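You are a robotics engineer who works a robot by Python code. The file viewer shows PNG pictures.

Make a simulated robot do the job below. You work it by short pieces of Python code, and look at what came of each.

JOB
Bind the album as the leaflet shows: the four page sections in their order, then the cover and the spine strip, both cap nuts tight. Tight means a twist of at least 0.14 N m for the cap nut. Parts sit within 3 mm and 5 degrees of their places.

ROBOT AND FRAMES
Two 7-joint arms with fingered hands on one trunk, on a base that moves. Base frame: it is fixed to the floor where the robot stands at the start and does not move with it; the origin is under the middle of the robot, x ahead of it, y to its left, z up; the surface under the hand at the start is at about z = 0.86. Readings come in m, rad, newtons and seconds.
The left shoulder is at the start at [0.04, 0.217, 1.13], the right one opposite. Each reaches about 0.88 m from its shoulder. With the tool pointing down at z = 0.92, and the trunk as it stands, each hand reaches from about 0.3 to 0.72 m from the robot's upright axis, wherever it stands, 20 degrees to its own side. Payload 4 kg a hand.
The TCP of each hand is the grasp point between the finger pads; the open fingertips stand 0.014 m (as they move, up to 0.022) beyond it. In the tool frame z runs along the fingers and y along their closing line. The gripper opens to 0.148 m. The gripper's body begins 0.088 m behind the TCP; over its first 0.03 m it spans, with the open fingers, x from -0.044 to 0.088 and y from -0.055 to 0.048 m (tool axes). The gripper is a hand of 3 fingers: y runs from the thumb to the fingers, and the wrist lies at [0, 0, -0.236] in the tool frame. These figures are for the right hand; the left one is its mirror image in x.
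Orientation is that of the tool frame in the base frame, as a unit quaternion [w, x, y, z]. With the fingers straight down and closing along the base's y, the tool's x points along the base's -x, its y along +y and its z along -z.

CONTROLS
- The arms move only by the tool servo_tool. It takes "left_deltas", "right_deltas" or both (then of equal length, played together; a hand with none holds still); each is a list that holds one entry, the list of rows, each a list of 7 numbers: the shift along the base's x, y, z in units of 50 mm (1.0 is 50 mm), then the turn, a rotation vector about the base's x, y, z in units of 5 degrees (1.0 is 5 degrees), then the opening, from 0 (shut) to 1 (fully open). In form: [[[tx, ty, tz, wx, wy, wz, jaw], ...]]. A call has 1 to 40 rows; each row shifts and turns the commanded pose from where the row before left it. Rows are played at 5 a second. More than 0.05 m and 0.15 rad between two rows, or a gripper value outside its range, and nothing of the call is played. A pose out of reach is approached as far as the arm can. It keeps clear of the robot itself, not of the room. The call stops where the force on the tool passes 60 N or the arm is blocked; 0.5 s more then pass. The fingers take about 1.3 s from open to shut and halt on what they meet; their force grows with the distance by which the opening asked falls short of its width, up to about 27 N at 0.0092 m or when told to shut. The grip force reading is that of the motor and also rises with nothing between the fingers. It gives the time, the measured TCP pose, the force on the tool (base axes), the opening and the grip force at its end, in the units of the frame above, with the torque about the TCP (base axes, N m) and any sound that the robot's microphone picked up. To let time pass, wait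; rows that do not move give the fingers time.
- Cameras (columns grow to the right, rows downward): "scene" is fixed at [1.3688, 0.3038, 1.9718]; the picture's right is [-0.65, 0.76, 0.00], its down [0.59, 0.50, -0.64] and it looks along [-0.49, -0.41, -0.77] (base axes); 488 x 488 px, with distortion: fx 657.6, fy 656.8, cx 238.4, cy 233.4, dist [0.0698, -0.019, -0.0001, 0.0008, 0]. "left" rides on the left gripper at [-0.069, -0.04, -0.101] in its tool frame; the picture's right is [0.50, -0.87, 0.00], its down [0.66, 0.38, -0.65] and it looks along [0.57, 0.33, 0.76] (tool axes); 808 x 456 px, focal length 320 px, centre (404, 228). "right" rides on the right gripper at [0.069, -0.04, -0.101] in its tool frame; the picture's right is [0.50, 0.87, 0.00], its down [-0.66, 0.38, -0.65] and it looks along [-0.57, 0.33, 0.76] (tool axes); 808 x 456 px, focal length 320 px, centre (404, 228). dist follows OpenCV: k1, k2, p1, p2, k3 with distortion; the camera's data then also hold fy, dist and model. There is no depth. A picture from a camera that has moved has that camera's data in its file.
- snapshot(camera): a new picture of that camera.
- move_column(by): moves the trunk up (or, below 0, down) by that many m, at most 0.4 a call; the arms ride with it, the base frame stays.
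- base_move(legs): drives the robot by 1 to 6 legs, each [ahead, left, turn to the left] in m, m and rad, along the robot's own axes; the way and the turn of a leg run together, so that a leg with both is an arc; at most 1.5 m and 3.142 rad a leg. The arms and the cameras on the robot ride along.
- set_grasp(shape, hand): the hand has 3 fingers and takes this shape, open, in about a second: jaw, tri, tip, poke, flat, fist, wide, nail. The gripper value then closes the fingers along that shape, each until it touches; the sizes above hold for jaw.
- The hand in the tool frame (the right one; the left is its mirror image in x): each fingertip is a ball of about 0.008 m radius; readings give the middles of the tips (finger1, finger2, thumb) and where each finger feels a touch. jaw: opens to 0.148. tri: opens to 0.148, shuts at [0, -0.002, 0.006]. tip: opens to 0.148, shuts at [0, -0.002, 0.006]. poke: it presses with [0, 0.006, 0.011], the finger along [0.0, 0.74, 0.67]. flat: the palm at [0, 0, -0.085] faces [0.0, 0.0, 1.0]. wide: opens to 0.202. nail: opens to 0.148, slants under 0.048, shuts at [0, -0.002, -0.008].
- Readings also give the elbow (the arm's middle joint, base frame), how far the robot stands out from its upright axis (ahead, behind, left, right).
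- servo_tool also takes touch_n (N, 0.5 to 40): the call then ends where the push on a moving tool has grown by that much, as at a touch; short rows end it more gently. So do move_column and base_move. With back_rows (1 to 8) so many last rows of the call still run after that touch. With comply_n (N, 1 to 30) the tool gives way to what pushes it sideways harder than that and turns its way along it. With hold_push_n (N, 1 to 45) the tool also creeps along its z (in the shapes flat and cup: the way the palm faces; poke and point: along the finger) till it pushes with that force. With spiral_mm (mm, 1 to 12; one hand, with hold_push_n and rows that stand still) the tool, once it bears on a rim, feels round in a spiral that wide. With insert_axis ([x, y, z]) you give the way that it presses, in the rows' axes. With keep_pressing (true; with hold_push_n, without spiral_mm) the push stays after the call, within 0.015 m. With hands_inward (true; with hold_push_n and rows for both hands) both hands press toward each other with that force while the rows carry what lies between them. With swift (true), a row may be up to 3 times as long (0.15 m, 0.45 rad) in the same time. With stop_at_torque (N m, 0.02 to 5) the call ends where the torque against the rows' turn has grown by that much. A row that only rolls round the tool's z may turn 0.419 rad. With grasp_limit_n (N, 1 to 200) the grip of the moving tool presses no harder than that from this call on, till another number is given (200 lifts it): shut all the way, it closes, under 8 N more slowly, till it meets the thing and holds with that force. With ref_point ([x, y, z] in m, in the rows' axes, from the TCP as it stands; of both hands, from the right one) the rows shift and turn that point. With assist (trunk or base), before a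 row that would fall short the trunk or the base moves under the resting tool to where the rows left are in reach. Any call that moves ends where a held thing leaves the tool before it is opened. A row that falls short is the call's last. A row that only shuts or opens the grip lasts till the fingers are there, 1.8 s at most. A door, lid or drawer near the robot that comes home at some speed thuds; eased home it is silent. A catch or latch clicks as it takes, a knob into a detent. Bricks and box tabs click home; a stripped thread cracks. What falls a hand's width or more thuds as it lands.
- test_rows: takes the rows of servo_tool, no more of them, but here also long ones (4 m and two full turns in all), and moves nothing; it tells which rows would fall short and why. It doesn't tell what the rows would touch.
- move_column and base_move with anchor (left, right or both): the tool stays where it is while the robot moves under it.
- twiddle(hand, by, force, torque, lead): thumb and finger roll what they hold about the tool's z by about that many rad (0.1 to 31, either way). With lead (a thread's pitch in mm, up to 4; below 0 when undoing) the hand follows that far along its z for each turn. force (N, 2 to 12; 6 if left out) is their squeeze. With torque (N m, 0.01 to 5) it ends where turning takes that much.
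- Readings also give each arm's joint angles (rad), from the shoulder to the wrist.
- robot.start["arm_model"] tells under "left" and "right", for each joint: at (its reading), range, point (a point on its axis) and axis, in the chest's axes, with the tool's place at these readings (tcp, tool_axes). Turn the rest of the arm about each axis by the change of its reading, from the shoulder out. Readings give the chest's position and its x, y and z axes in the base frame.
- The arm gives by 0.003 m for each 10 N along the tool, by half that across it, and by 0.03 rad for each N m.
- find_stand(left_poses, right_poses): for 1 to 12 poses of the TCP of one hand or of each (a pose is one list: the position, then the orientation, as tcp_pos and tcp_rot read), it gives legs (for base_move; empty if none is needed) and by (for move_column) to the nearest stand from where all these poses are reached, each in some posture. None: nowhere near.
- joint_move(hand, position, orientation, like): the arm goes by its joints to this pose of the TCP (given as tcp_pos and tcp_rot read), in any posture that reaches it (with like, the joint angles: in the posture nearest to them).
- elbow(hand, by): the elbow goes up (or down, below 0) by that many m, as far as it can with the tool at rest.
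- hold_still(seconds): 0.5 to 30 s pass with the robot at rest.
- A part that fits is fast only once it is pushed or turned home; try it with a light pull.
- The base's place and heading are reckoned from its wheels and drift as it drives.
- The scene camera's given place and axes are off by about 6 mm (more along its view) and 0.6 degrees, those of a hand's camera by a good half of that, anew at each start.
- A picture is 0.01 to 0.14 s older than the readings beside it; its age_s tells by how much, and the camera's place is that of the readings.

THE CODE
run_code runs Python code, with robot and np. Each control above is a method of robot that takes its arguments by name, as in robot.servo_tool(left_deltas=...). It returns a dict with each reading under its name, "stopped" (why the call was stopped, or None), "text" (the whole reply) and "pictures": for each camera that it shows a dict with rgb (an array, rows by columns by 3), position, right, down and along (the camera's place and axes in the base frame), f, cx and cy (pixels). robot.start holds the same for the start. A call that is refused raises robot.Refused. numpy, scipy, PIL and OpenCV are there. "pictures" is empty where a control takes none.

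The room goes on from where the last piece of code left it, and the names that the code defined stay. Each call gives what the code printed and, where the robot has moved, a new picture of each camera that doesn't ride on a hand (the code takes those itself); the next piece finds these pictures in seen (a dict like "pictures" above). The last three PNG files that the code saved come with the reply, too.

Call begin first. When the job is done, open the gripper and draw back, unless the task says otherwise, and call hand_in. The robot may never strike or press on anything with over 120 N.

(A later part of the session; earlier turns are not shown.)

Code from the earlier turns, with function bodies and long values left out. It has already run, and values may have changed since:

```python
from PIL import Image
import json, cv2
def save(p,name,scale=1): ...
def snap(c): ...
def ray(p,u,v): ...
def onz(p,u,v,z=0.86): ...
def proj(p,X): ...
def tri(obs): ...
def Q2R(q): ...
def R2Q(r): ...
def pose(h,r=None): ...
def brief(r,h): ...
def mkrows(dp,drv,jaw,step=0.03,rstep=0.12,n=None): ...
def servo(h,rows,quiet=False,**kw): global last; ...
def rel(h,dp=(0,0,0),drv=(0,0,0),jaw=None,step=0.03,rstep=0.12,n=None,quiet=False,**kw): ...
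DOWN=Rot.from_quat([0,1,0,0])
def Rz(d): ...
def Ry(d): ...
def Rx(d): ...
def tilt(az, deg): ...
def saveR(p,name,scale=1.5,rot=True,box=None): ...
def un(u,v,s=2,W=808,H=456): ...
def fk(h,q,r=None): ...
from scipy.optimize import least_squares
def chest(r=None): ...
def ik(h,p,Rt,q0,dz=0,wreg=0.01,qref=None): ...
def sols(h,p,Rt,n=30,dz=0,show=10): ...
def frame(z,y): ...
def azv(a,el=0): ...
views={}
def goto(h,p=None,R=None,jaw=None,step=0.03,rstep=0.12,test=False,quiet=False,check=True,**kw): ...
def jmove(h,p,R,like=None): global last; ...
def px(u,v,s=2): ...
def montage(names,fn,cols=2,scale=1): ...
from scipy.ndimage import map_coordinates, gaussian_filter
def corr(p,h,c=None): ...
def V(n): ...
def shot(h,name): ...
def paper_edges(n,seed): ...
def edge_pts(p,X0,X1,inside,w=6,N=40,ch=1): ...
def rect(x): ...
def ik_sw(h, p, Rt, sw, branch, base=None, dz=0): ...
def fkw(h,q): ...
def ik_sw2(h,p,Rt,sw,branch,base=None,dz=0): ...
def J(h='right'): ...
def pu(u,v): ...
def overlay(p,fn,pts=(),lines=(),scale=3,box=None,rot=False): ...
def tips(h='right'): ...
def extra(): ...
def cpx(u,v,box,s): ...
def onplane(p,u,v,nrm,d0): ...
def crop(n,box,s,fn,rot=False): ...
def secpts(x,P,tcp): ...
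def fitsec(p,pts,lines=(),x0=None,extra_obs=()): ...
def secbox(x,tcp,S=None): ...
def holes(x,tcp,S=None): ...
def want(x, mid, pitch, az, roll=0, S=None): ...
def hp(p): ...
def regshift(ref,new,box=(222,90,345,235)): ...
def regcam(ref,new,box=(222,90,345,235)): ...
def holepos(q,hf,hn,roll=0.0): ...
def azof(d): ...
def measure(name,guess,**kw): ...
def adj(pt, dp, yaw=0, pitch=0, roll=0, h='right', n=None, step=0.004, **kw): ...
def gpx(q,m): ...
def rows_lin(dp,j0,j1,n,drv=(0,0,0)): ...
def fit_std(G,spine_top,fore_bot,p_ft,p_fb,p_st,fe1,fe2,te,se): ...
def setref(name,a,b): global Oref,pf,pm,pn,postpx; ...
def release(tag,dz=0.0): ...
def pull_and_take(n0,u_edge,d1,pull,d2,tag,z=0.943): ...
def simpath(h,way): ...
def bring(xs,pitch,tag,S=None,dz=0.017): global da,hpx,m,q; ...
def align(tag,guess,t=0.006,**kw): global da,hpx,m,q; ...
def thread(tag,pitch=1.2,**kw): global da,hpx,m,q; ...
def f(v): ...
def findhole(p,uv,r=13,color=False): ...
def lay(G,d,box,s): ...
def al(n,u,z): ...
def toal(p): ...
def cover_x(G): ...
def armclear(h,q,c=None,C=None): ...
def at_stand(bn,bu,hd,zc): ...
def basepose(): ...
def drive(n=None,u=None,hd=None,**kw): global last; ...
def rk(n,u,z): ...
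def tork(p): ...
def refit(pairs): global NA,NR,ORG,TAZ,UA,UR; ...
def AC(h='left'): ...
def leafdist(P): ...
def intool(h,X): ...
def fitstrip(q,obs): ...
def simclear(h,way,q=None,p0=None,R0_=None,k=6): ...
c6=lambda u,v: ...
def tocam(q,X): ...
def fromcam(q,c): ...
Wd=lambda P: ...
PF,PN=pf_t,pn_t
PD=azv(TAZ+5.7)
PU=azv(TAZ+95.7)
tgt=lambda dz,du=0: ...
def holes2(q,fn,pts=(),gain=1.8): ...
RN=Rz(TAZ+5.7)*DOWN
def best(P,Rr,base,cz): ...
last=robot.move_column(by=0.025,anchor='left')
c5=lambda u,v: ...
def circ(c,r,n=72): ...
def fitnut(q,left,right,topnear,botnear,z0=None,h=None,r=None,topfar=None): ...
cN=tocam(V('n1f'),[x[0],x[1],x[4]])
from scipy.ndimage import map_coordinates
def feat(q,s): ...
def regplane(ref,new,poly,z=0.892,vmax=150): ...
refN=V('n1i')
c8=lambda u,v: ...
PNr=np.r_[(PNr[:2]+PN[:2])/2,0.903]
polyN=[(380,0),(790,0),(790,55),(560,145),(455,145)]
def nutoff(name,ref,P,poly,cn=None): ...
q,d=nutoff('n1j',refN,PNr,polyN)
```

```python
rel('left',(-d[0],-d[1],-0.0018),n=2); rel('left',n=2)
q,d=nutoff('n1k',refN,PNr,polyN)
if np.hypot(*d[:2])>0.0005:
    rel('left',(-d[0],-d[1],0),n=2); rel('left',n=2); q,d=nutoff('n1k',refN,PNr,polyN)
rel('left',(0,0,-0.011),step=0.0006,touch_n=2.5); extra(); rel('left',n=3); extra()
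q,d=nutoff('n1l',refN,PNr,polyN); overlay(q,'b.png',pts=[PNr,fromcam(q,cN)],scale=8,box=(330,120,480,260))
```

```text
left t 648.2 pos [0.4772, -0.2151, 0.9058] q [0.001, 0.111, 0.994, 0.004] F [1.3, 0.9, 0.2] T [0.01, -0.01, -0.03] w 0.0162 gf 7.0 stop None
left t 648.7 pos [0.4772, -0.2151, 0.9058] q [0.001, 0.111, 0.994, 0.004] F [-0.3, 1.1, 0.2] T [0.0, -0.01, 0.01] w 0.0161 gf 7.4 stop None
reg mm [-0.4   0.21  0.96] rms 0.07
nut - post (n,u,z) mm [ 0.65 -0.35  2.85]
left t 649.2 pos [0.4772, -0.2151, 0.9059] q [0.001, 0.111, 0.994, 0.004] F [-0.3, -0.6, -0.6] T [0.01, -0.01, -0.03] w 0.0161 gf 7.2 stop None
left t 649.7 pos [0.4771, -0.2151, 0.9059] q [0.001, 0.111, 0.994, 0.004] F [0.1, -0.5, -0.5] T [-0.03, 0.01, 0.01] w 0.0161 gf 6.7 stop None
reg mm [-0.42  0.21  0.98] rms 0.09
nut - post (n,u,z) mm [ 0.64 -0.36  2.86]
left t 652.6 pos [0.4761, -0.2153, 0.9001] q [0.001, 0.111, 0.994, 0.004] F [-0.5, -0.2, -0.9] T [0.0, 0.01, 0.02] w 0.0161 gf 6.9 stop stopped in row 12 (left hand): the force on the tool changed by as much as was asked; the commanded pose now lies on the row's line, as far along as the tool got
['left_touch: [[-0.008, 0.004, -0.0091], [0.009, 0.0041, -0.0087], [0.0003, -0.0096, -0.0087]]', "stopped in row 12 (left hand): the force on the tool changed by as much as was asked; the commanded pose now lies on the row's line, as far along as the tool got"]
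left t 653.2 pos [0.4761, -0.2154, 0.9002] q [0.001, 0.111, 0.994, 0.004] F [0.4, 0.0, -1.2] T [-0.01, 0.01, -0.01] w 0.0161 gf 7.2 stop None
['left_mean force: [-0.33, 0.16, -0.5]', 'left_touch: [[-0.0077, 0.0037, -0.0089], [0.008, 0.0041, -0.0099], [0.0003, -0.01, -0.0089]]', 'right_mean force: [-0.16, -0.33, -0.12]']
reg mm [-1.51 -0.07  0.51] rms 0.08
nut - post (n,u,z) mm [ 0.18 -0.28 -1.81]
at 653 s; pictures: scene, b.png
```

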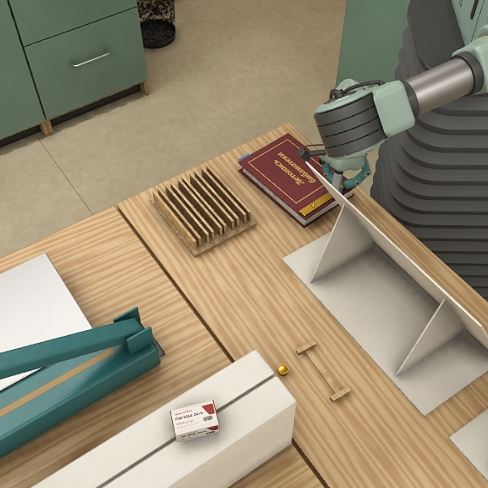

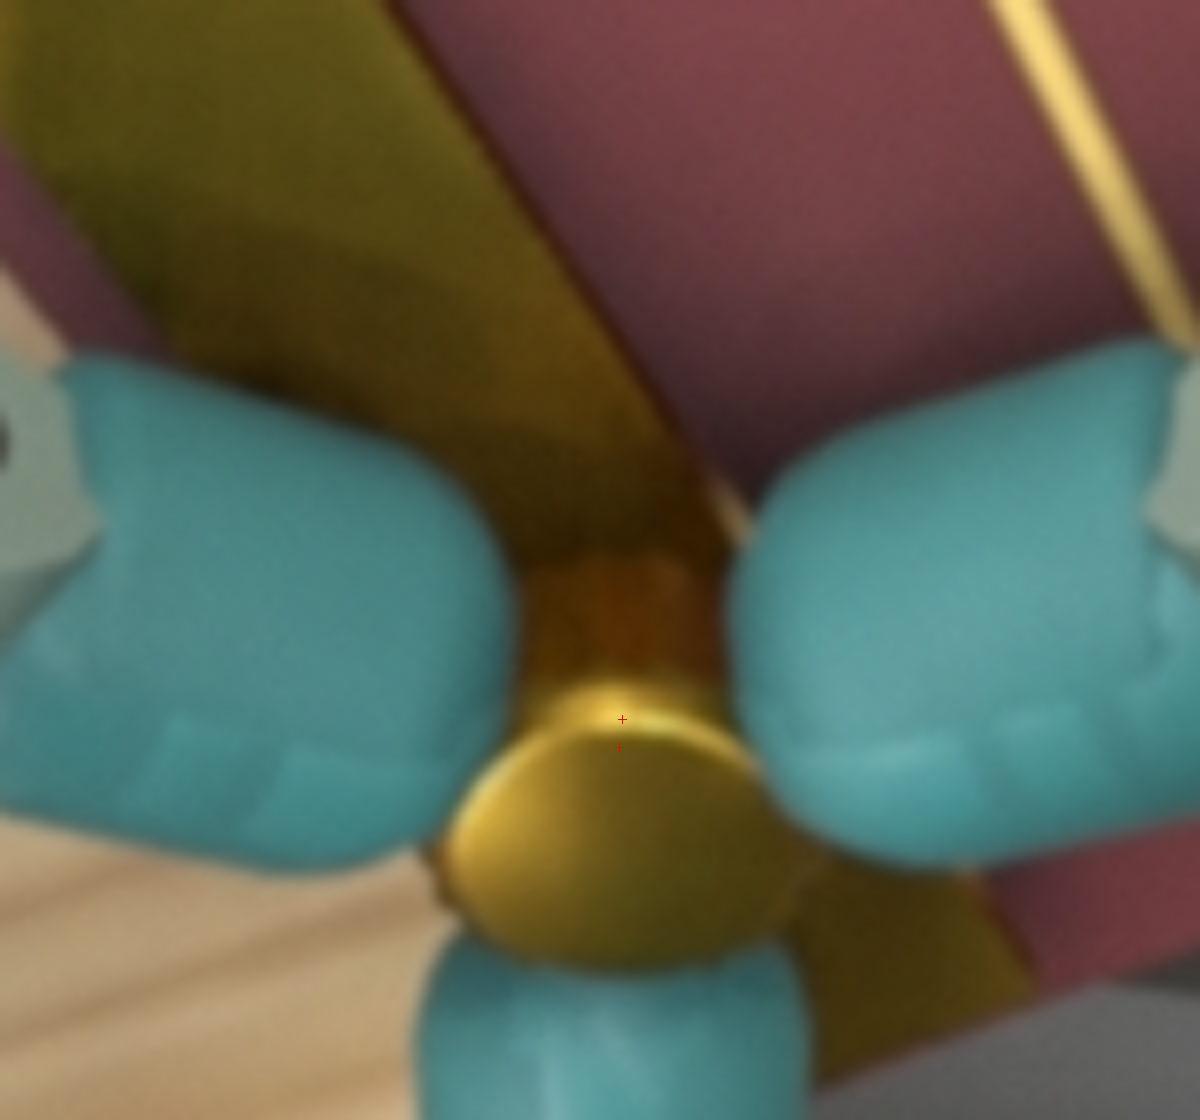

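```python
def turnrows(deg,n,jaw): return [[0,0,0,0,0,-deg/n/5,jaw] for _ in range(n)]
r=servo('left',[[0,0,0,0,0,0,0.0]]*6,hold_push_n=3); extra()
q,d=nutoff('n1m',refN,PNr,polyN)
r=servo('left',turnrows(60,12,0.0),hold_push_n=3,stop_at_torque=0.1); extra(); print(last['left_fingertips'])
q=shot('left','n1n'); overlay(q,'b.png',scale=2); print(tork(fromcam(q,cN)))
```

```text
left t 654.9 pos [0.4766, -0.2151, 0.8972] q [0.001, 0.111, 0.994, 0.004] F [-0.2, 1.1, 3.2] T [-0.03, 0.0, 0.0] w 0.0164 gf 6.5 stop None
['left_mean force: [-0.34, 0.45, 0.68]', 'left_touch: [[-0.0078, 0.0041, -0.0086], [0.0082, 0.0039, -0.0085], [0.0003, -0.0105, -0.0093]]', 'right_mean force: [-0.02, -0.21, -0.3]']
reg mm [-2.33 -0.25  0.78] rms 0.07
nut - post (n,u,z) mm [-0.5  -0.22 -5.84]
left t 657.8 pos [0.4759, -0.2166, 0.896] q [0.002, 0.59, 0.807, 0.001] F [0.4, -1.7, 1.9] T [-0.02, 0.06, 0.03] w 0.0159 gf 7.3 stop None
['left_touch: [[-0.0084, 0.0043, -0.0089], [0.0078, 0.0045, -0.0089], [0.0007, -0.0101, -0.0084]]']
[[-0.0116, 0.0074, -0.0087], [0.0128, 0.0064, -0.0094], [-0.0001, -0.0159, -0.0088]]
[ 0.5055 -0.0631  0.8961]
at 658 s; pictures: scene, b.png
```

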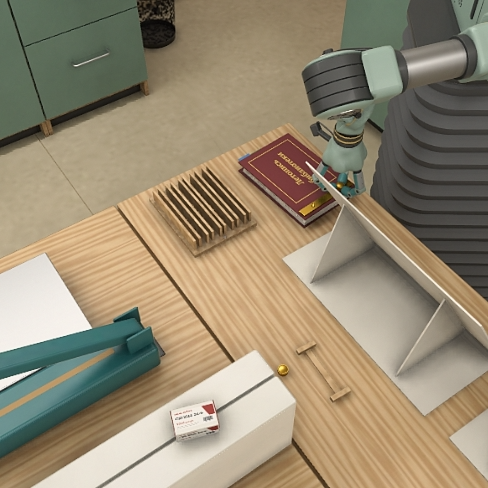

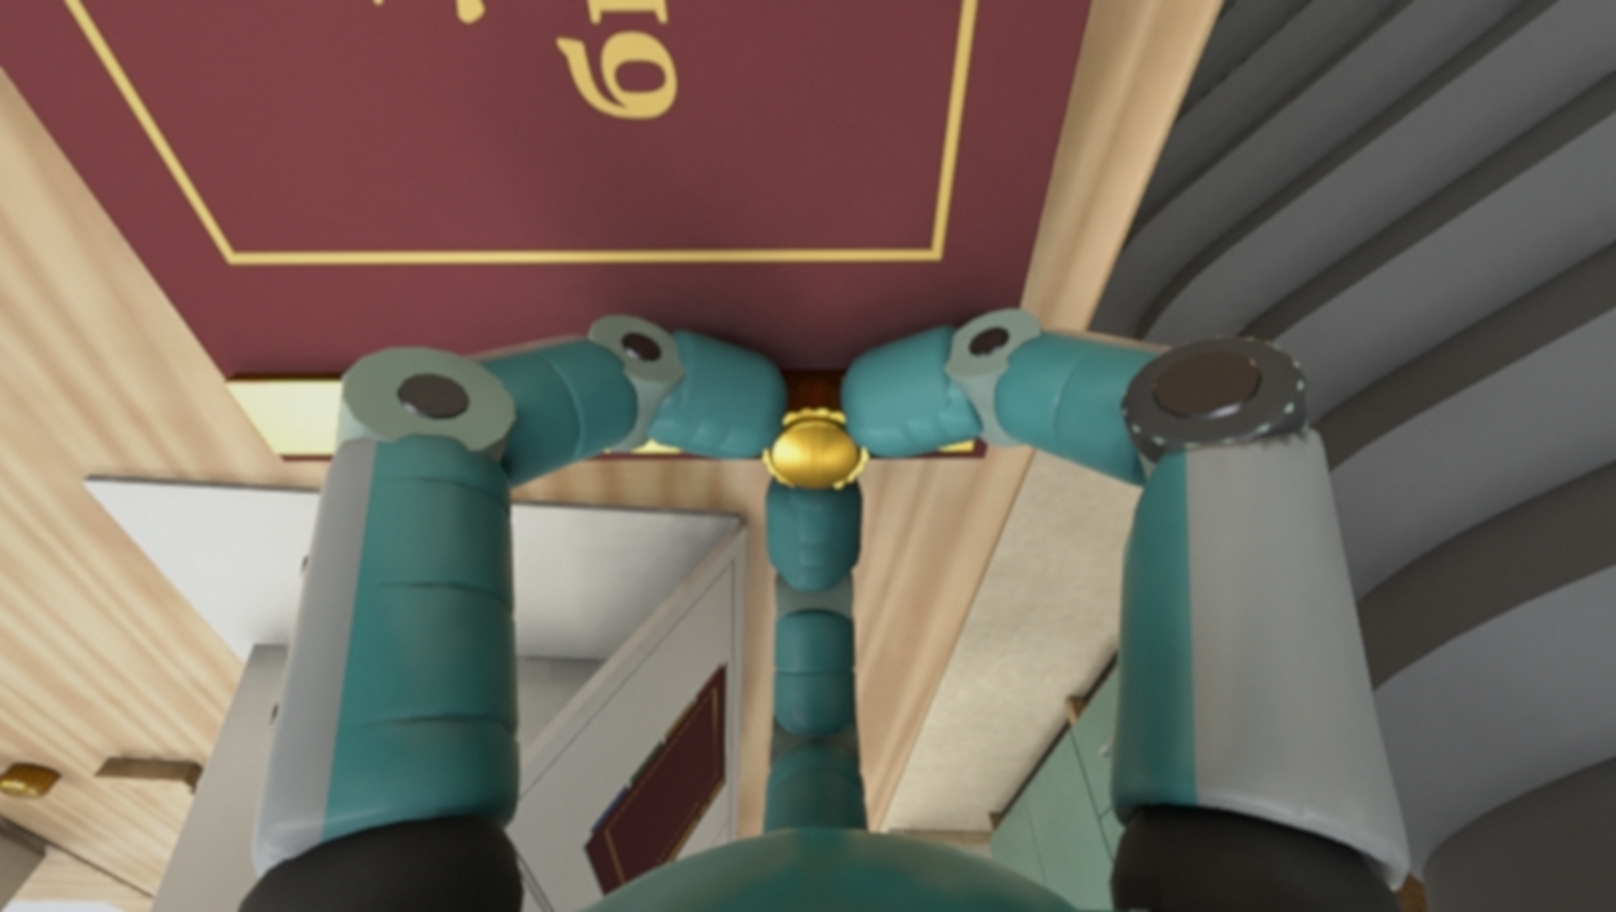

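```python
AC()
r=servo('left',turnrows(45,9,0.0),hold_push_n=3,stop_at_torque=0.1); extra(); print(last['left_fingertips']); AC()
q=shot('left','n1o'); overlay(q,'b.png',scale=2); print(tork(fromcam(q,cN)))
def avgT(n=6,h='left'):
    global last
    T=[];F=[]
    for i in range(n):
        last=robot.hold_still(seconds=0.5); T.append(last[h+'_wrist_torque']); F.append(last[h+'_force'])
    print('T',np.round(np.mean(T,0),3),'+-',np.round(np.std(T,0)/np.sqrt(n),3),'F',np.round(np.mean(F,0),2)); return np.mean(T,0)
avgT(4)
```

```text
clear [0.204 0.136 0.069] tcp [ 0.5046 -0.0635  0.896 ] [1.682, 0.429, -2.503, 2.269, -2.433, 1.004, -0.157] elbow [0.6611 0.0618 1.3268]
left t 660.1 pos [0.4756, -0.2167, 0.8956] q [-0.001, 0.856, 0.518, 0.002] F [0.4, -0.9, 2.8] T [0.01, -0.01, 0.02] w 0.0164 gf 6.9 stop None
['left_touch: [[-0.0077, 0.0039, -0.0091], [0.0073, 0.005, -0.0084], [0.0002, -0.0097, -0.009]]']
[[-0.0131, 0.0063, -0.0087], [0.0127, 0.0078, -0.0093], [-0.0001, -0.0159, -0.0088]]
clear [0.219 0.143 0.069] tcp [ 0.5043 -0.0636  0.8956] [1.726, 0.365, -2.578, 2.264, -2.424, 0.913, -0.853] elbow [0.6523 0.0411 1.3422]
[ 0.5051 -0.064   0.8972]
T [-0.008 -0.002  0.018] +- [0.004 0.005 0.012] F [-0.4  -0.7   3.58]
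at 662 s; pictures: scene, b.png
```

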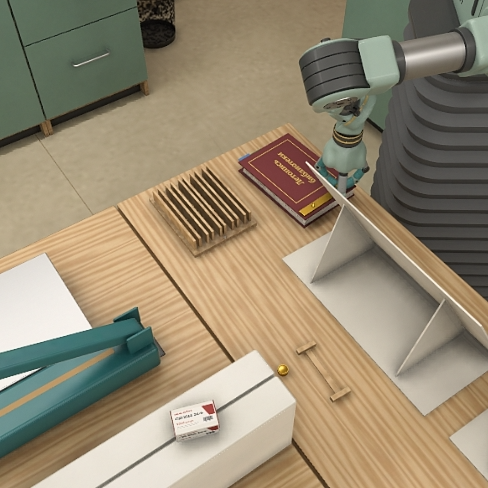

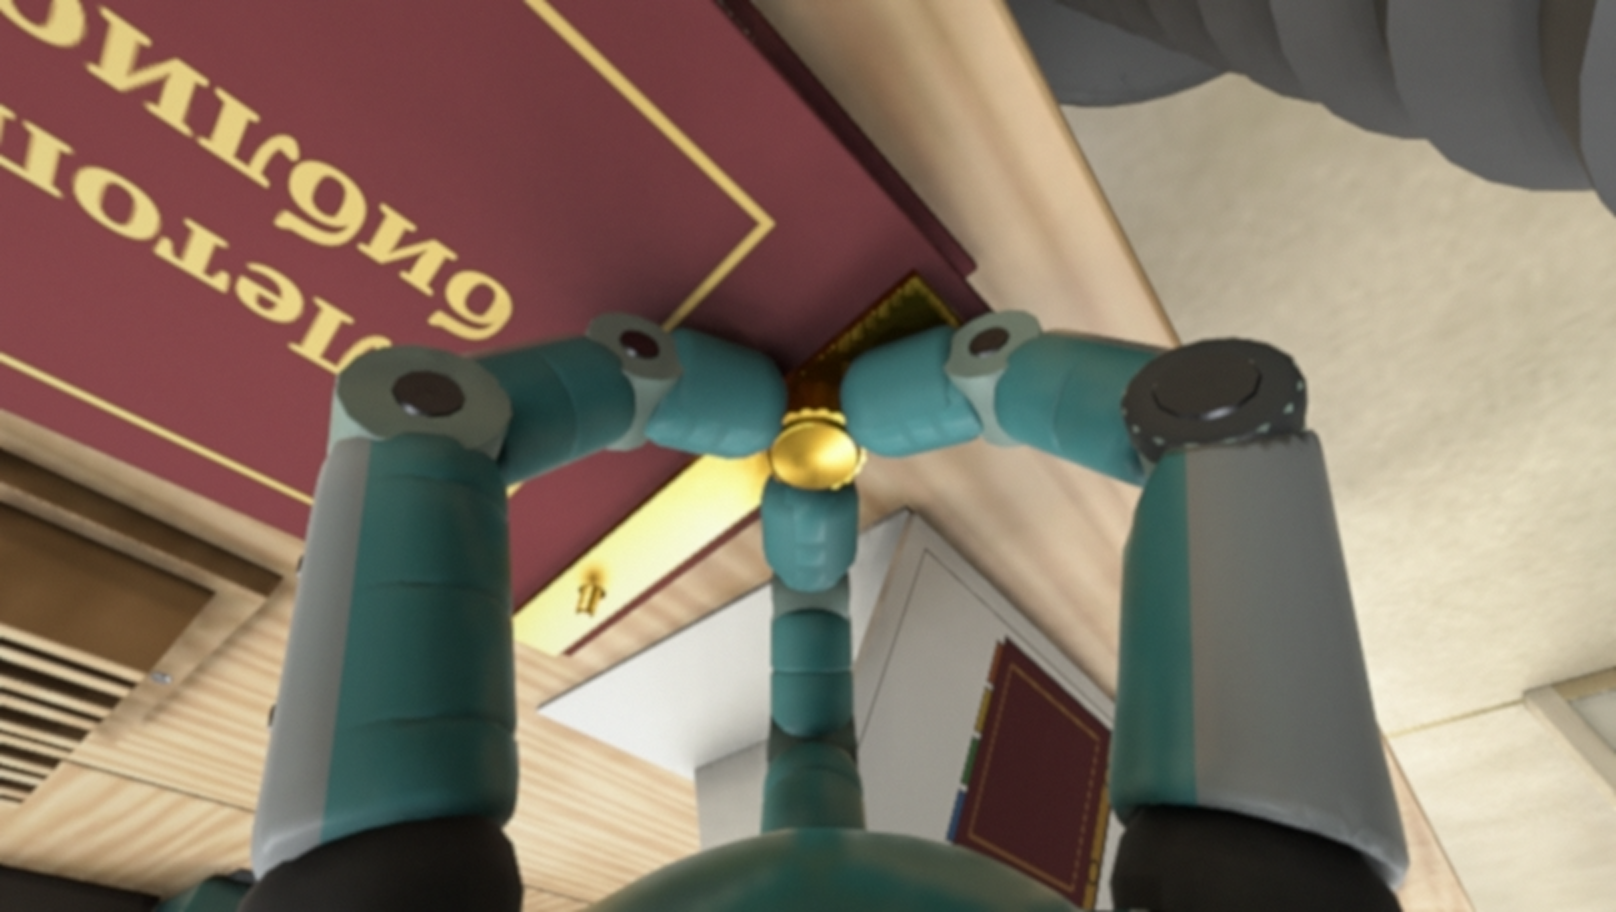

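```python
rel('left',(0,0,0.004),step=0.0005,touch_n=5); extra(); avgT(3); extra()
q=shot('left','n1p'); overlay(q,'b.png',scale=8,box=(330,150,480,270)); print(tork(fromcam(q,cN)))
```

```text
left t 663.3 pos [0.4767, -0.2157, 0.8957] q [0.0, 0.855, 0.518, 0.003] F [-0.1, -1.7, 2.4] T [0.02, -0.01, -0.02] w 0.0161 gf 6.7 stop stopped in row 3 (left hand): the force on the tool changed by as much as was asked; the commanded pose now lies on the row's line, as far along as the tool got
['left_touch: [[-0.008, 0.0045, -0.0092], [0.0085, 0.0041, -0.0081], [0.0001, -0.0098, -0.0092]]', "stopped in row 3 (left hand): the force on the tool changed by as much as was asked; the commanded pose now lies on the row's line, as far along as the tool got"]
T [ 0.023 -0.007  0.013] +- [0.003 0.005 0.003] F [ 0.3  -2.2   1.43]
['left_mean force: [0.32, -2.09, 0.98]', 'left_touch: [[-0.008, 0.0043, -0.0098], [0.0071, 0.0038, -0.009], [-0.0001, -0.0102, -0.0088]]', 'right_mean force: [0.13, 0.25, -0.23]']
[ 0.505  -0.0638  0.8971]
at 665 s; pictures: scene, b.png
```

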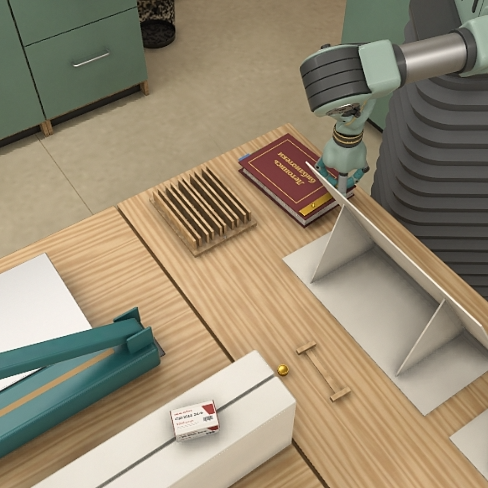

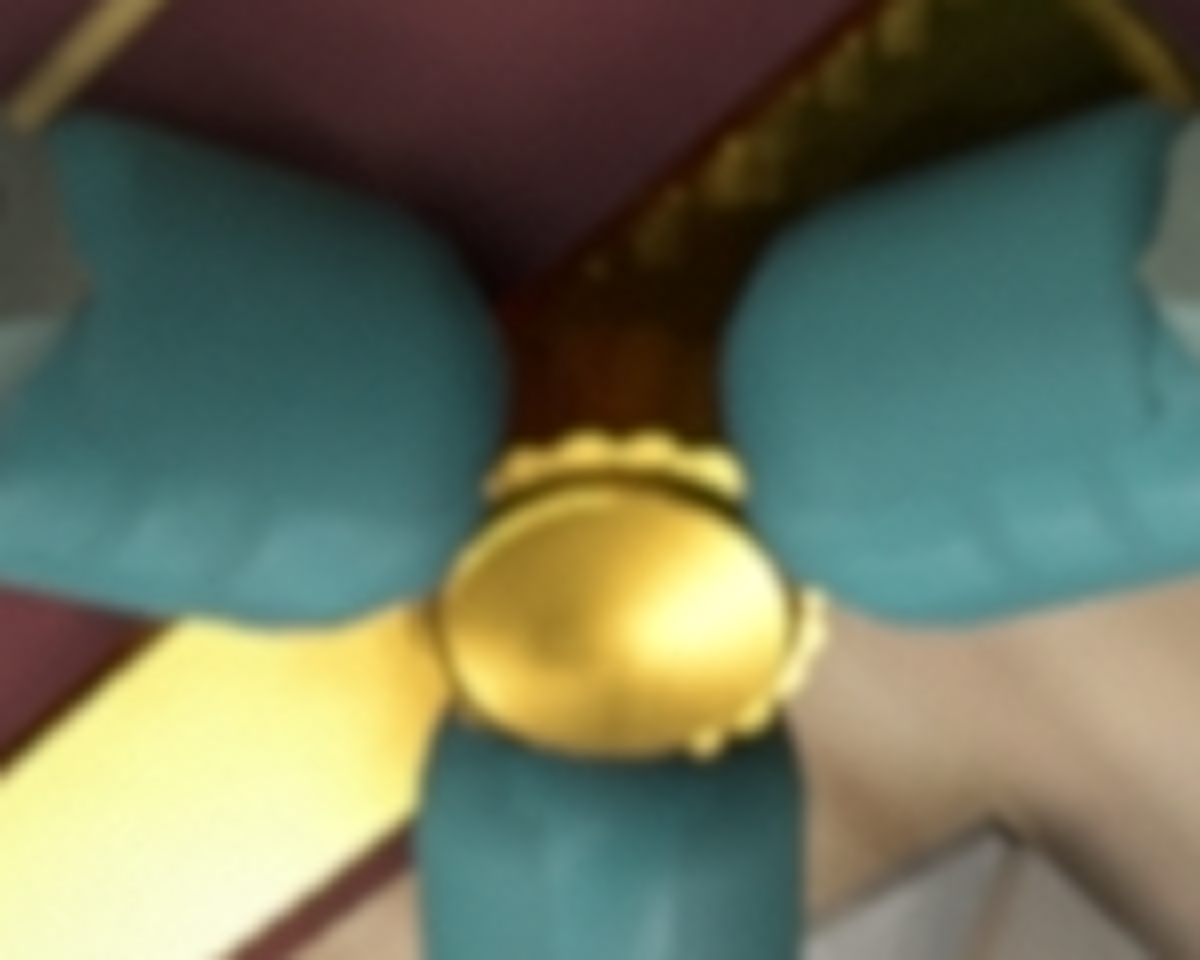

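```python
def yawof(h='left'): return (azof(pose(h)[1].apply([-1,0,0]))-TAZ+180)%360-180
def RY(y): return Rz(TAZ+y)*DOWN
print(yawof())
C1=pose('left')[0].copy()
r=servo('left',rows_lin((0,0,0),0.1,0.2,4)+[[0,0,0,0,0,0,0.2]]*1); extra()
rel('left',(0,0,0.003),n=2,quiet=True)
goto('left',np.r_[C1[:2],0.8985],RY(25),rstep=0.14); rel('left',n=2); extra(); AC()
q=shot('left','n1q'); overlay(q,'b.png',pts=[PNr],scale=8,box=(330,150,480,270)); overlay(q,'a.png',scale=2)
```

```text
-99.46811779168848
left t 666.6 pos [0.4756, -0.2153, 0.8963] q [0.0, 0.855, 0.519, 0.003] F [0.9, 0.4, 0.3] T [0.0, 0.01, -0.02] w 0.0292 gf 0.0 stop None
['left_mean force: [0.03, -0.64, 0.54]', 'right_mean force: [-0.06, 0.13, 0.17]']
left t 671.2 pos [0.4749, -0.2141, 0.8985] q [0.002, -0.06, 0.998, 0.001] F [-1.3, 0.0, 0.1] T [0.0, 0.01, -0.01] w 0.0295 gf 0.0 stop None
left t 671.7 pos [0.4748, -0.2142, 0.8984] q [0.003, -0.059, 0.998, 0.0] F [0.3, 0.5, -0.1] T [0.01, -0.05, -0.01] w 0.0295 gf 0.1 stop None
['left_mean force: [0.14, 0.17, -0.44]', 'right_mean force: [-0.09, -0.34, -0.37]']
clear [0.088 0.085 0.067] tcp [ 0.5028 -0.0615  0.8984] [1.203, 0.7, -1.873, 2.248, -2.632, 1.623, 0.648] elbow [0.6518 0.159  1.2115]
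at 672 s; pictures: scene, b.png, a.png
```

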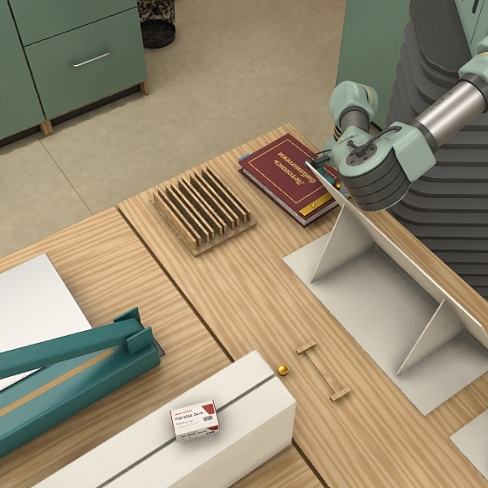

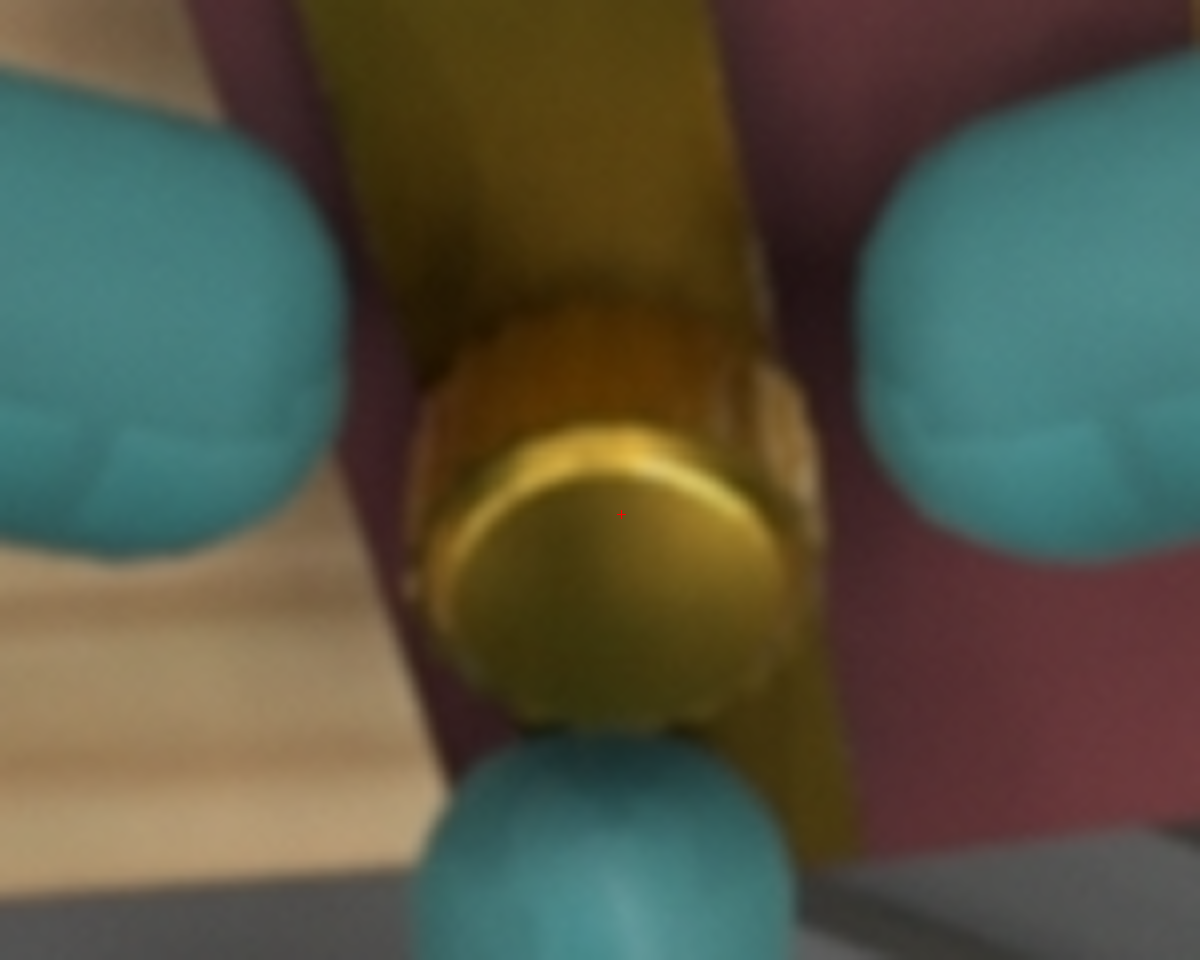

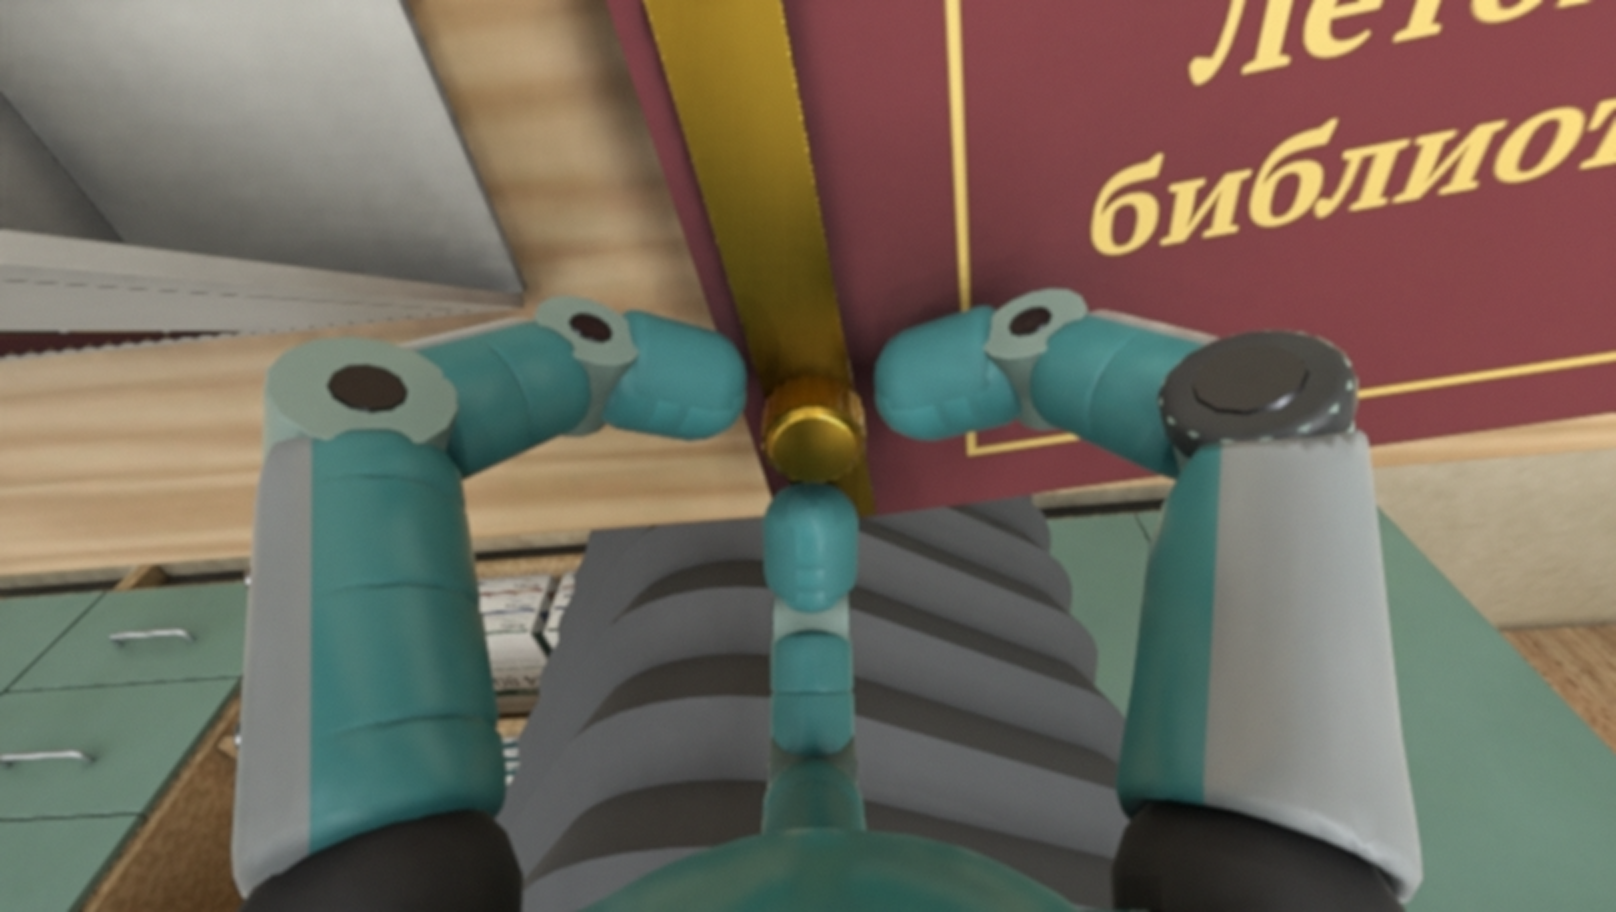

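```python
C1=np.r_[PNr[:2],0]+PD*(-0.0003)
goto('left',np.r_[C1[:2],0.8985],RY(-25),rstep=0.14); AC()
goto('left',np.r_[C1[:2],0.8963],RY(-25),step=0.001); rel('left',n=2); extra()
q=shot('left','n1r'); overlay(q,'a.png',scale=8,box=(330,150,480,270))
last=robot.twiddle(hand='left',by=0.5,force=6,torque=0.1); print(last['text']); print(yawof())
q=shot('left','n1s'); overlay(q,'b.png',scale=8,box=(330,150,480,270))
```

```text
left t 673.6 pos [0.4775, -0.215, 0.8989] q [-0.003, 0.365, 0.931, 0.001] F [-0.3, -0.4, -0.1] T [-0.02, 0.02, 0.0] w 0.0295 gf 0.0 stop None
clear [0.122 0.103 0.067] tcp [ 0.5056 -0.0614  0.8989] [1.354, 0.658, -2.066, 2.238, -2.536, 1.433, -0.075] elbow [0.6625 0.1391 1.247 ]
left t 674.4 pos [0.4774, -0.2157, 0.8968] q [0.003, 0.364, 0.931, 0.003] F [0.4, -0.2, 0.6] T [0.02, 0.01, 0.0] w 0.0295 gf 0.1 stop None
left t 674.8 pos [0.4771, -0.216, 0.8967] q [0.003, 0.364, 0.931, 0.003] F [-0.7, 0.8, -0.4] T [-0.01, -0.02, 0.0] w 0.0295 gf 0.2 stop None
['left_mean force: [0.0, -0.2, -0.17]', 'right_mean force: [0.06, -0.12, -0.32]']
time_s: 680.9
left_tcp_pos: [0.4775, -0.2157, 0.8964]
left_tcp_rot: [0.003, 0.584, 0.812, 0.002]
left_force: [0.3, 0.5, 0.2]
left_mean force: [-0.11, -0.39, -0.12]
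left_wrist_torque: [0.02, 0.04, -0.01]
left_width: 0.0245
left_finger_force: 0.0
left_shape: nail
left_fingertips: [[-0.0175, 0.0097, -0.0085], [0.0181, 0.0097, -0.0084], [-0.0005, -0.0209, -0.0079]]
left_joint angles: [1.403, 0.627, -2.142, 2.241, -2.529, 1.381, -0.506]
left_elbow: [0.6841, -0.0863, 1.2584]
right_tcp_pos: [0.2174, -0.5386, 1.2245]
right_tcp_rot: [-0.001, 0.448, 0.894, -0.001]
right_force: [-0.3, -0.2, 0.5]
right_mean force: [0.06, 0.09, 0.01]
right_wrist_torque: [0.0, 0.0, 0.0]
right_width: 0.1478
right_finger_force: 0.1
right_shape: jaw
right_fingertips: [[0.0705, 0.0406, 0.0059], [-0.0708, 0.0402, 0.0061], [-0.0003, -0.082, 0.0058]]
right_joint angles: [1.97, 0.869, -1.646, 2.004, -1.939, 2.059, 2.018]
right_elbow: [-0.0592, -0.5619, 1.4224]
trunk travel left (down, up): [-0.497, 0.009]
robot x, y, heading: [0.1529, -0.0547, -0.924]
stands out: [0.509, 0.276, 0.486, 0.543]
chest position: [0.1556, -0.059, 1.3259]
chest axes: [[0.6003, -0.7998, -0.0041], [0.7998, 0.6003, 0.0004], [0.0021, -0.0036, 1.0]]
fingers rolled: 0.506
strokes: 1
-53.43430546074681
at 681 s; pictures: scene, a.png, b.png
```

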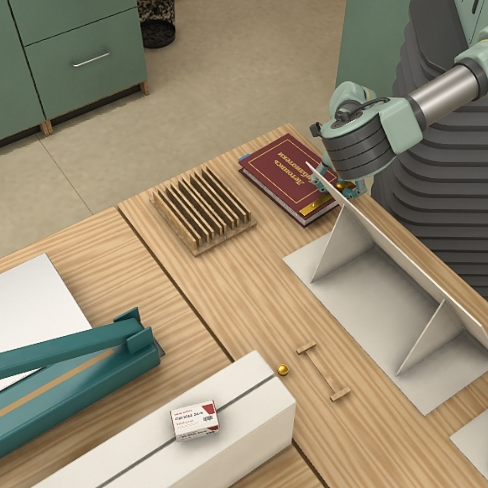

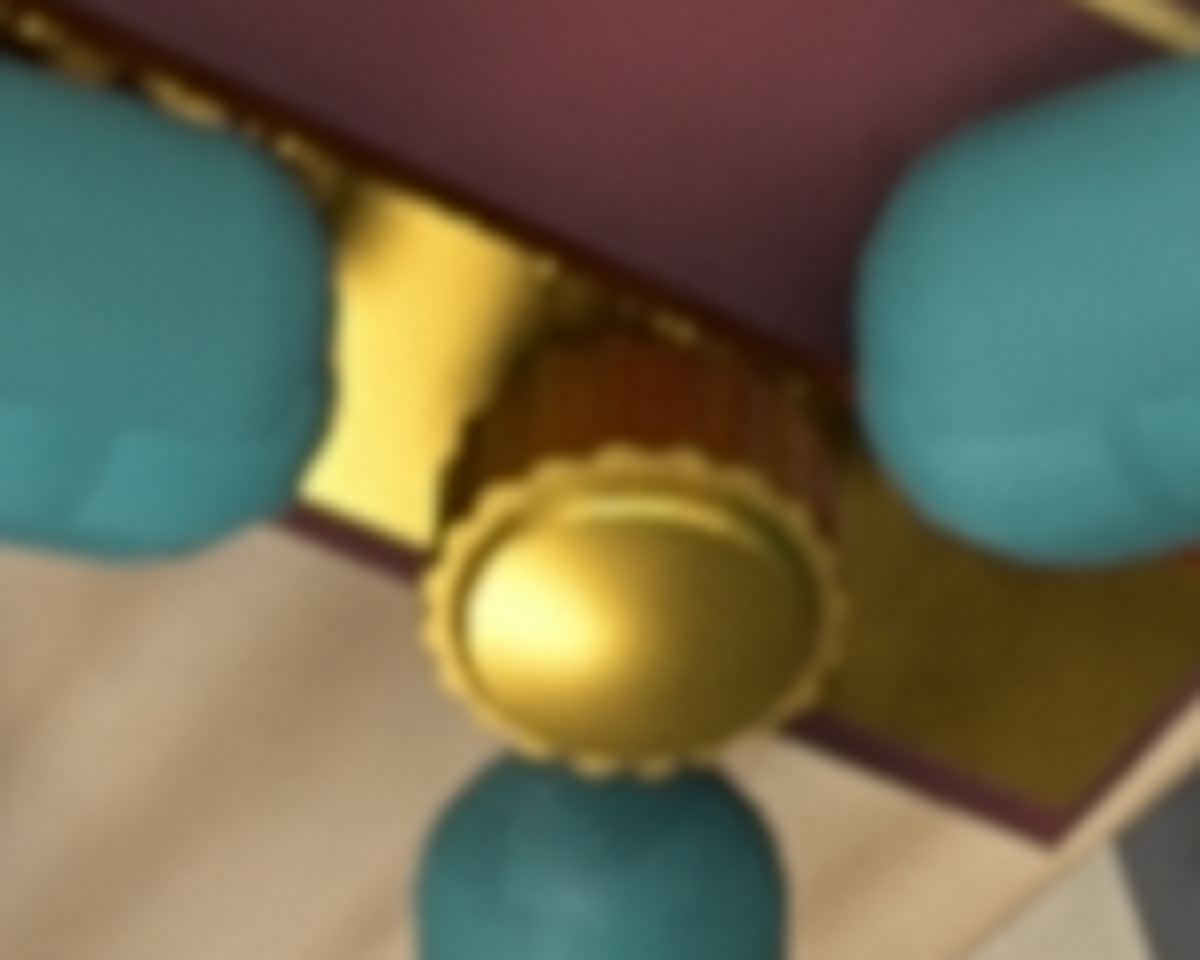

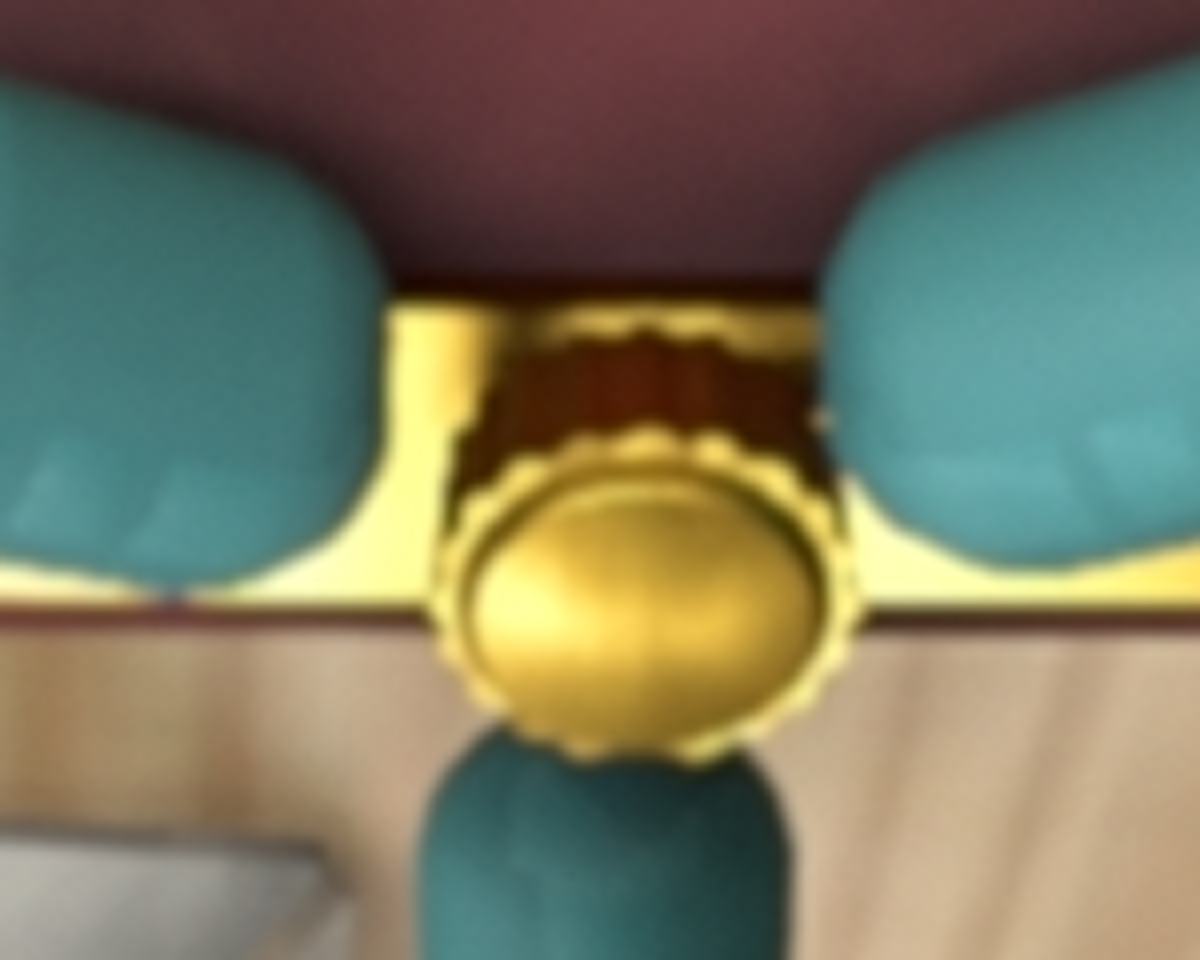

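```python
C1=rk(0.5042,-0.0620,0)
rel('left',jaw=0.2,n=2,quiet=True)
last=robot.elbow(hand='left',by=0.04); AC()
goto('left',np.r_[C1[:2],0.897],RY(-25),rstep=0.14); rel('left',n=2)
rel('left',(0,0,-0.007),step=0.0005,touch_n=3); extra(); rel('left',n=3); extra(); AC()
q=shot('left','n1t'); overlay(q,'b.png',scale=8,box=(330,150,480,270))
```

```text
clear [0.168 0.122 0.067] tcp [ 0.5056 -0.0622  0.8967] [1.518, 0.543, -2.32, 2.232, -2.485, 1.204, -0.344] elbow [0.6663 0.102  1.2948]
left t 684.1 pos [0.4758, -0.2154, 0.8978] q [-0.001, 0.368, 0.93, 0.0] F [-0.1, -0.6, 0.6] T [0.02, 0.01, 0.05] w 0.0292 gf 0.0 stop None
left t 684.6 pos [0.4758, -0.2153, 0.8975] q [-0.001, 0.368, 0.93, 0.001] F [0.1, -0.1, 1.1] T [0.01, -0.04, 0.0] w 0.0292 gf 0.1 stop None
left t 686.9 pos [0.4767, -0.2163, 0.8952] q [0.0, 0.368, 0.93, 0.001] F [0.6, -0.3, 3.3] T [-0.01, -0.05, 0.03] w 0.0289 gf 0.0 stop stopped in row 9 (left hand): the force on the tool changed by as much as was asked; the commanded pose now lies on the row's line, as far along as the tool got
['left_touch: [[-0.0169, 0.0076, -0.0001], -, -]', "stopped in row 9 (left hand): the force on the tool changed by as much as was asked; the commanded pose now lies on the row's line, as far along as the tool got"]
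left t 687.7 pos [0.4758, -0.2155, 0.8966] q [0.0, 0.369, 0.929, 0.001] F [0.5, -0.7, 1.1] T [0.0, -0.01, 0.02] w 0.029 gf 0.1 stop None
['left_mean force: [0.03, -0.55, 2.67]', 'left_touch: [[-0.0155, 0.0089, -0.0001], -, -]', 'right_mean force: [0.24, 0.25, -0.1]']
clear [0.142 0.111 0.067] tcp [ 0.5041 -0.0624  0.8966] [1.421, 0.611, -2.182, 2.229, -2.519, 1.33, 0.019] elbow [0.6629 0.1258 1.2673]
at 688 s; pictures: scene, b.png
```

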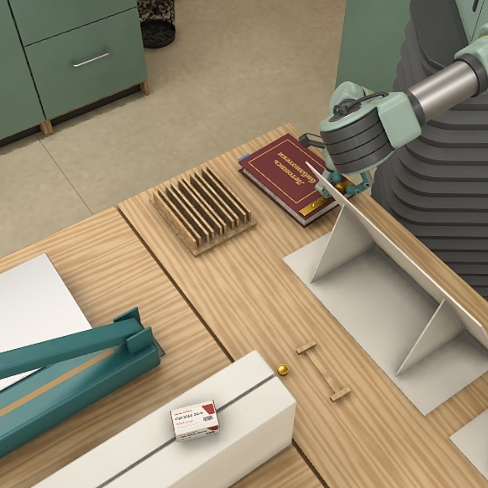

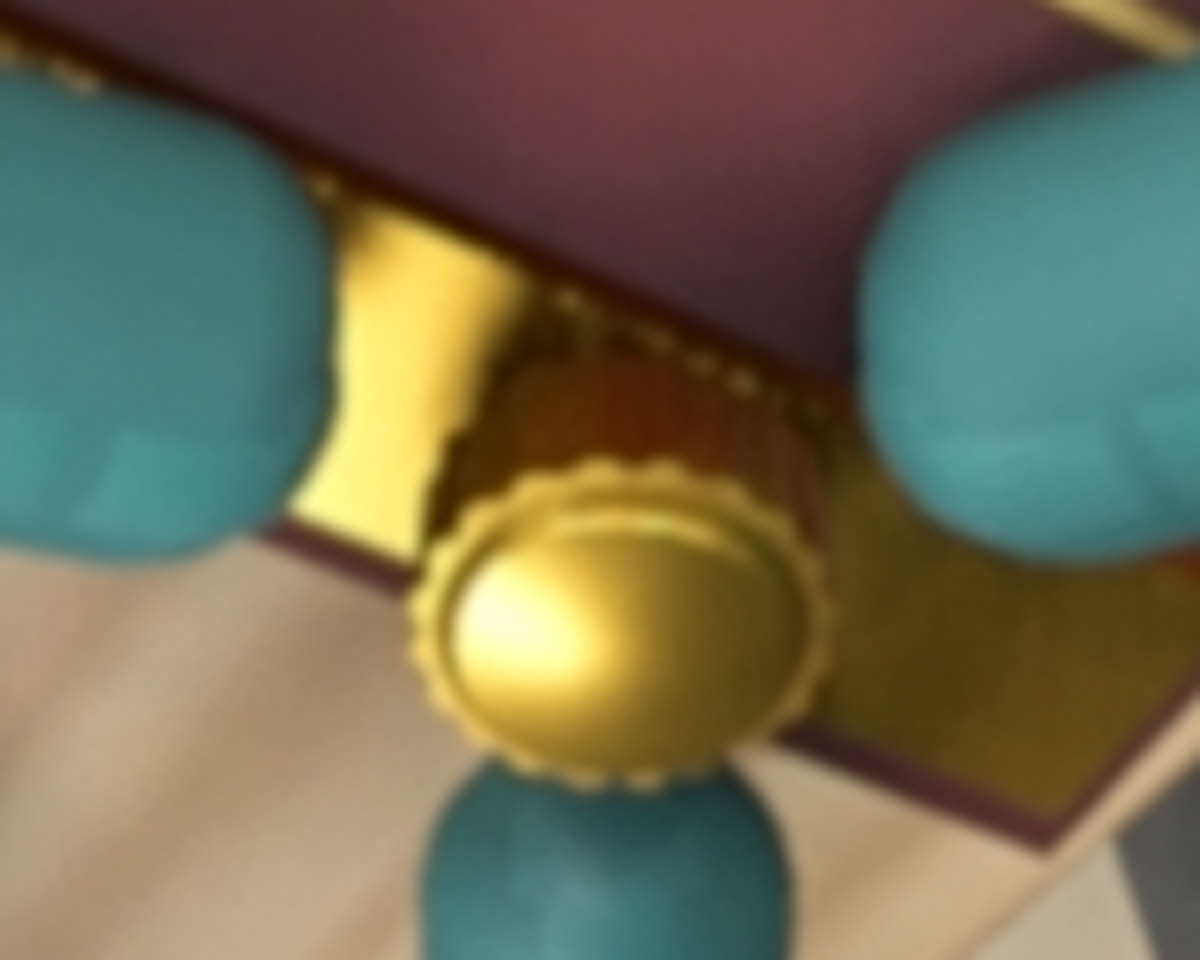

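```python
TURN={'n':134.0,'f':0.0}
def stroke(key,C,y0,deg,zg=0.8968,F=7,tq=0.08,dpr=8,push=None,minclear=0.10,jo=0.19):
    global last
    if last['left_width']<0.026:
        servo('left',rows_lin((0,0,0),0.1,jo,3)+[[0,0,0,0,0,0,jo]],quiet=True)
    p0,_=pose('left'); rel('left',(0,0,zg+0.002-p0[2]),n=1,quiet=True)
    goto('left',np.r_[C[:2],zg+0.002],RY(y0),rstep=0.14,quiet=True)
    if armclear('left',np.array(last['left_joint angles']))[0]<0.115:
        last=robot.elbow(hand='left',by=0.04)
    goto('left',np.r_[C[:2],zg],RY(y0),step=0.001,quiet=True)
    servo('left',[[0,0,0,0,0,0,0.0]]*2,grasp_limit_n=F,quiet=True)
    rel('left',n=2,quiet=True)
    ya=yawof(); cl=armclear('left',np.array(last['left_joint angles'])); t0=last['left_touch'] if 'left_touch' in last else None
    kw={} if push is None else dict(hold_push_n=push)
    r=servo('left',turnrows(deg,int(np.ceil(deg/dpr)),0.0),stop_at_torque=tq,quiet=True,**kw)
    done=ya-yawof(); TURN[key]+=done
    print('turned %.0f total %.0f'%(done,TURN[key]),'tcp',tork(pose('left')[0]),'F',r['left_force'],'T',r['left_wrist_torque'],'w',r['left_width'],'gf',r['left_finger_force'],'clear',cl,'|',r['stopped']); extra()
    return r
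for i in range(3):
    r=stroke('n',C1,0,100)
    shot('left','ns%d'%i)
    if r['stopped']: break
def crops(names,fn,box=(330,150,480,270),s=4,cols=3):
    ims=[cv2.resize(views[n]['rgb'][box[1]:box[3],box[0]:box[2]],None,fx=s,fy=s,interpolation=cv2.INTER_CUBIC) for n in names if n in views]
    while len(ims)%cols: ims.append(np.zeros_like(ims[0]))
    Image.fromarray(np.vstack([np.hstack(ims[i:i+cols]) for i in range(0,len(ims),cols)])).save(fn)
crops(['n1p','ns0','ns1','ns2'],'b.png',s=5,cols=2)
```

```text
turned 99 total 233 tcp [ 0.5061 -0.0614  0.8959] F [-2.2, -0.2, -0.2] T [0.02, 0.01, 0.04] w 0.0158 gf 6.8 clear [0.121 0.102 0.065] | None
['left_touch: [[-0.0044, 0.0024, -0.0077], [0.0084, 0.0034, -0.0089], [0.0005, -0.013, -0.0086]]']
turned 100 total 334 tcp [ 0.5064 -0.0616  0.8957] F [-1.4, 3.4, 0.5] T [-0.01, 0.0, 0.02] w 0.0148 gf 7.0 clear [0.123 0.105 0.067] | None
['left_touch: [[-0.0057, 0.0064, -0.0058], [0.0118, 0.0073, -0.0072], [0.0019, -0.0063, -0.0075]]']
turned 100 total 434 tcp [ 0.5047 -0.063   0.8984] F [2.3, 0.4, -0.7] T [0.02, -0.01, 0.06] w 0.0128 gf 5.9 clear [0.121 0.104 0.069] | None
['left_touch: [[-0.0146, 0.0078, -0.0083], [0.003, 0.0062, -0.0024], [-0.0026, -0.0055, -0.0078]]']
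at 722 s; pictures: scene, b.png
```

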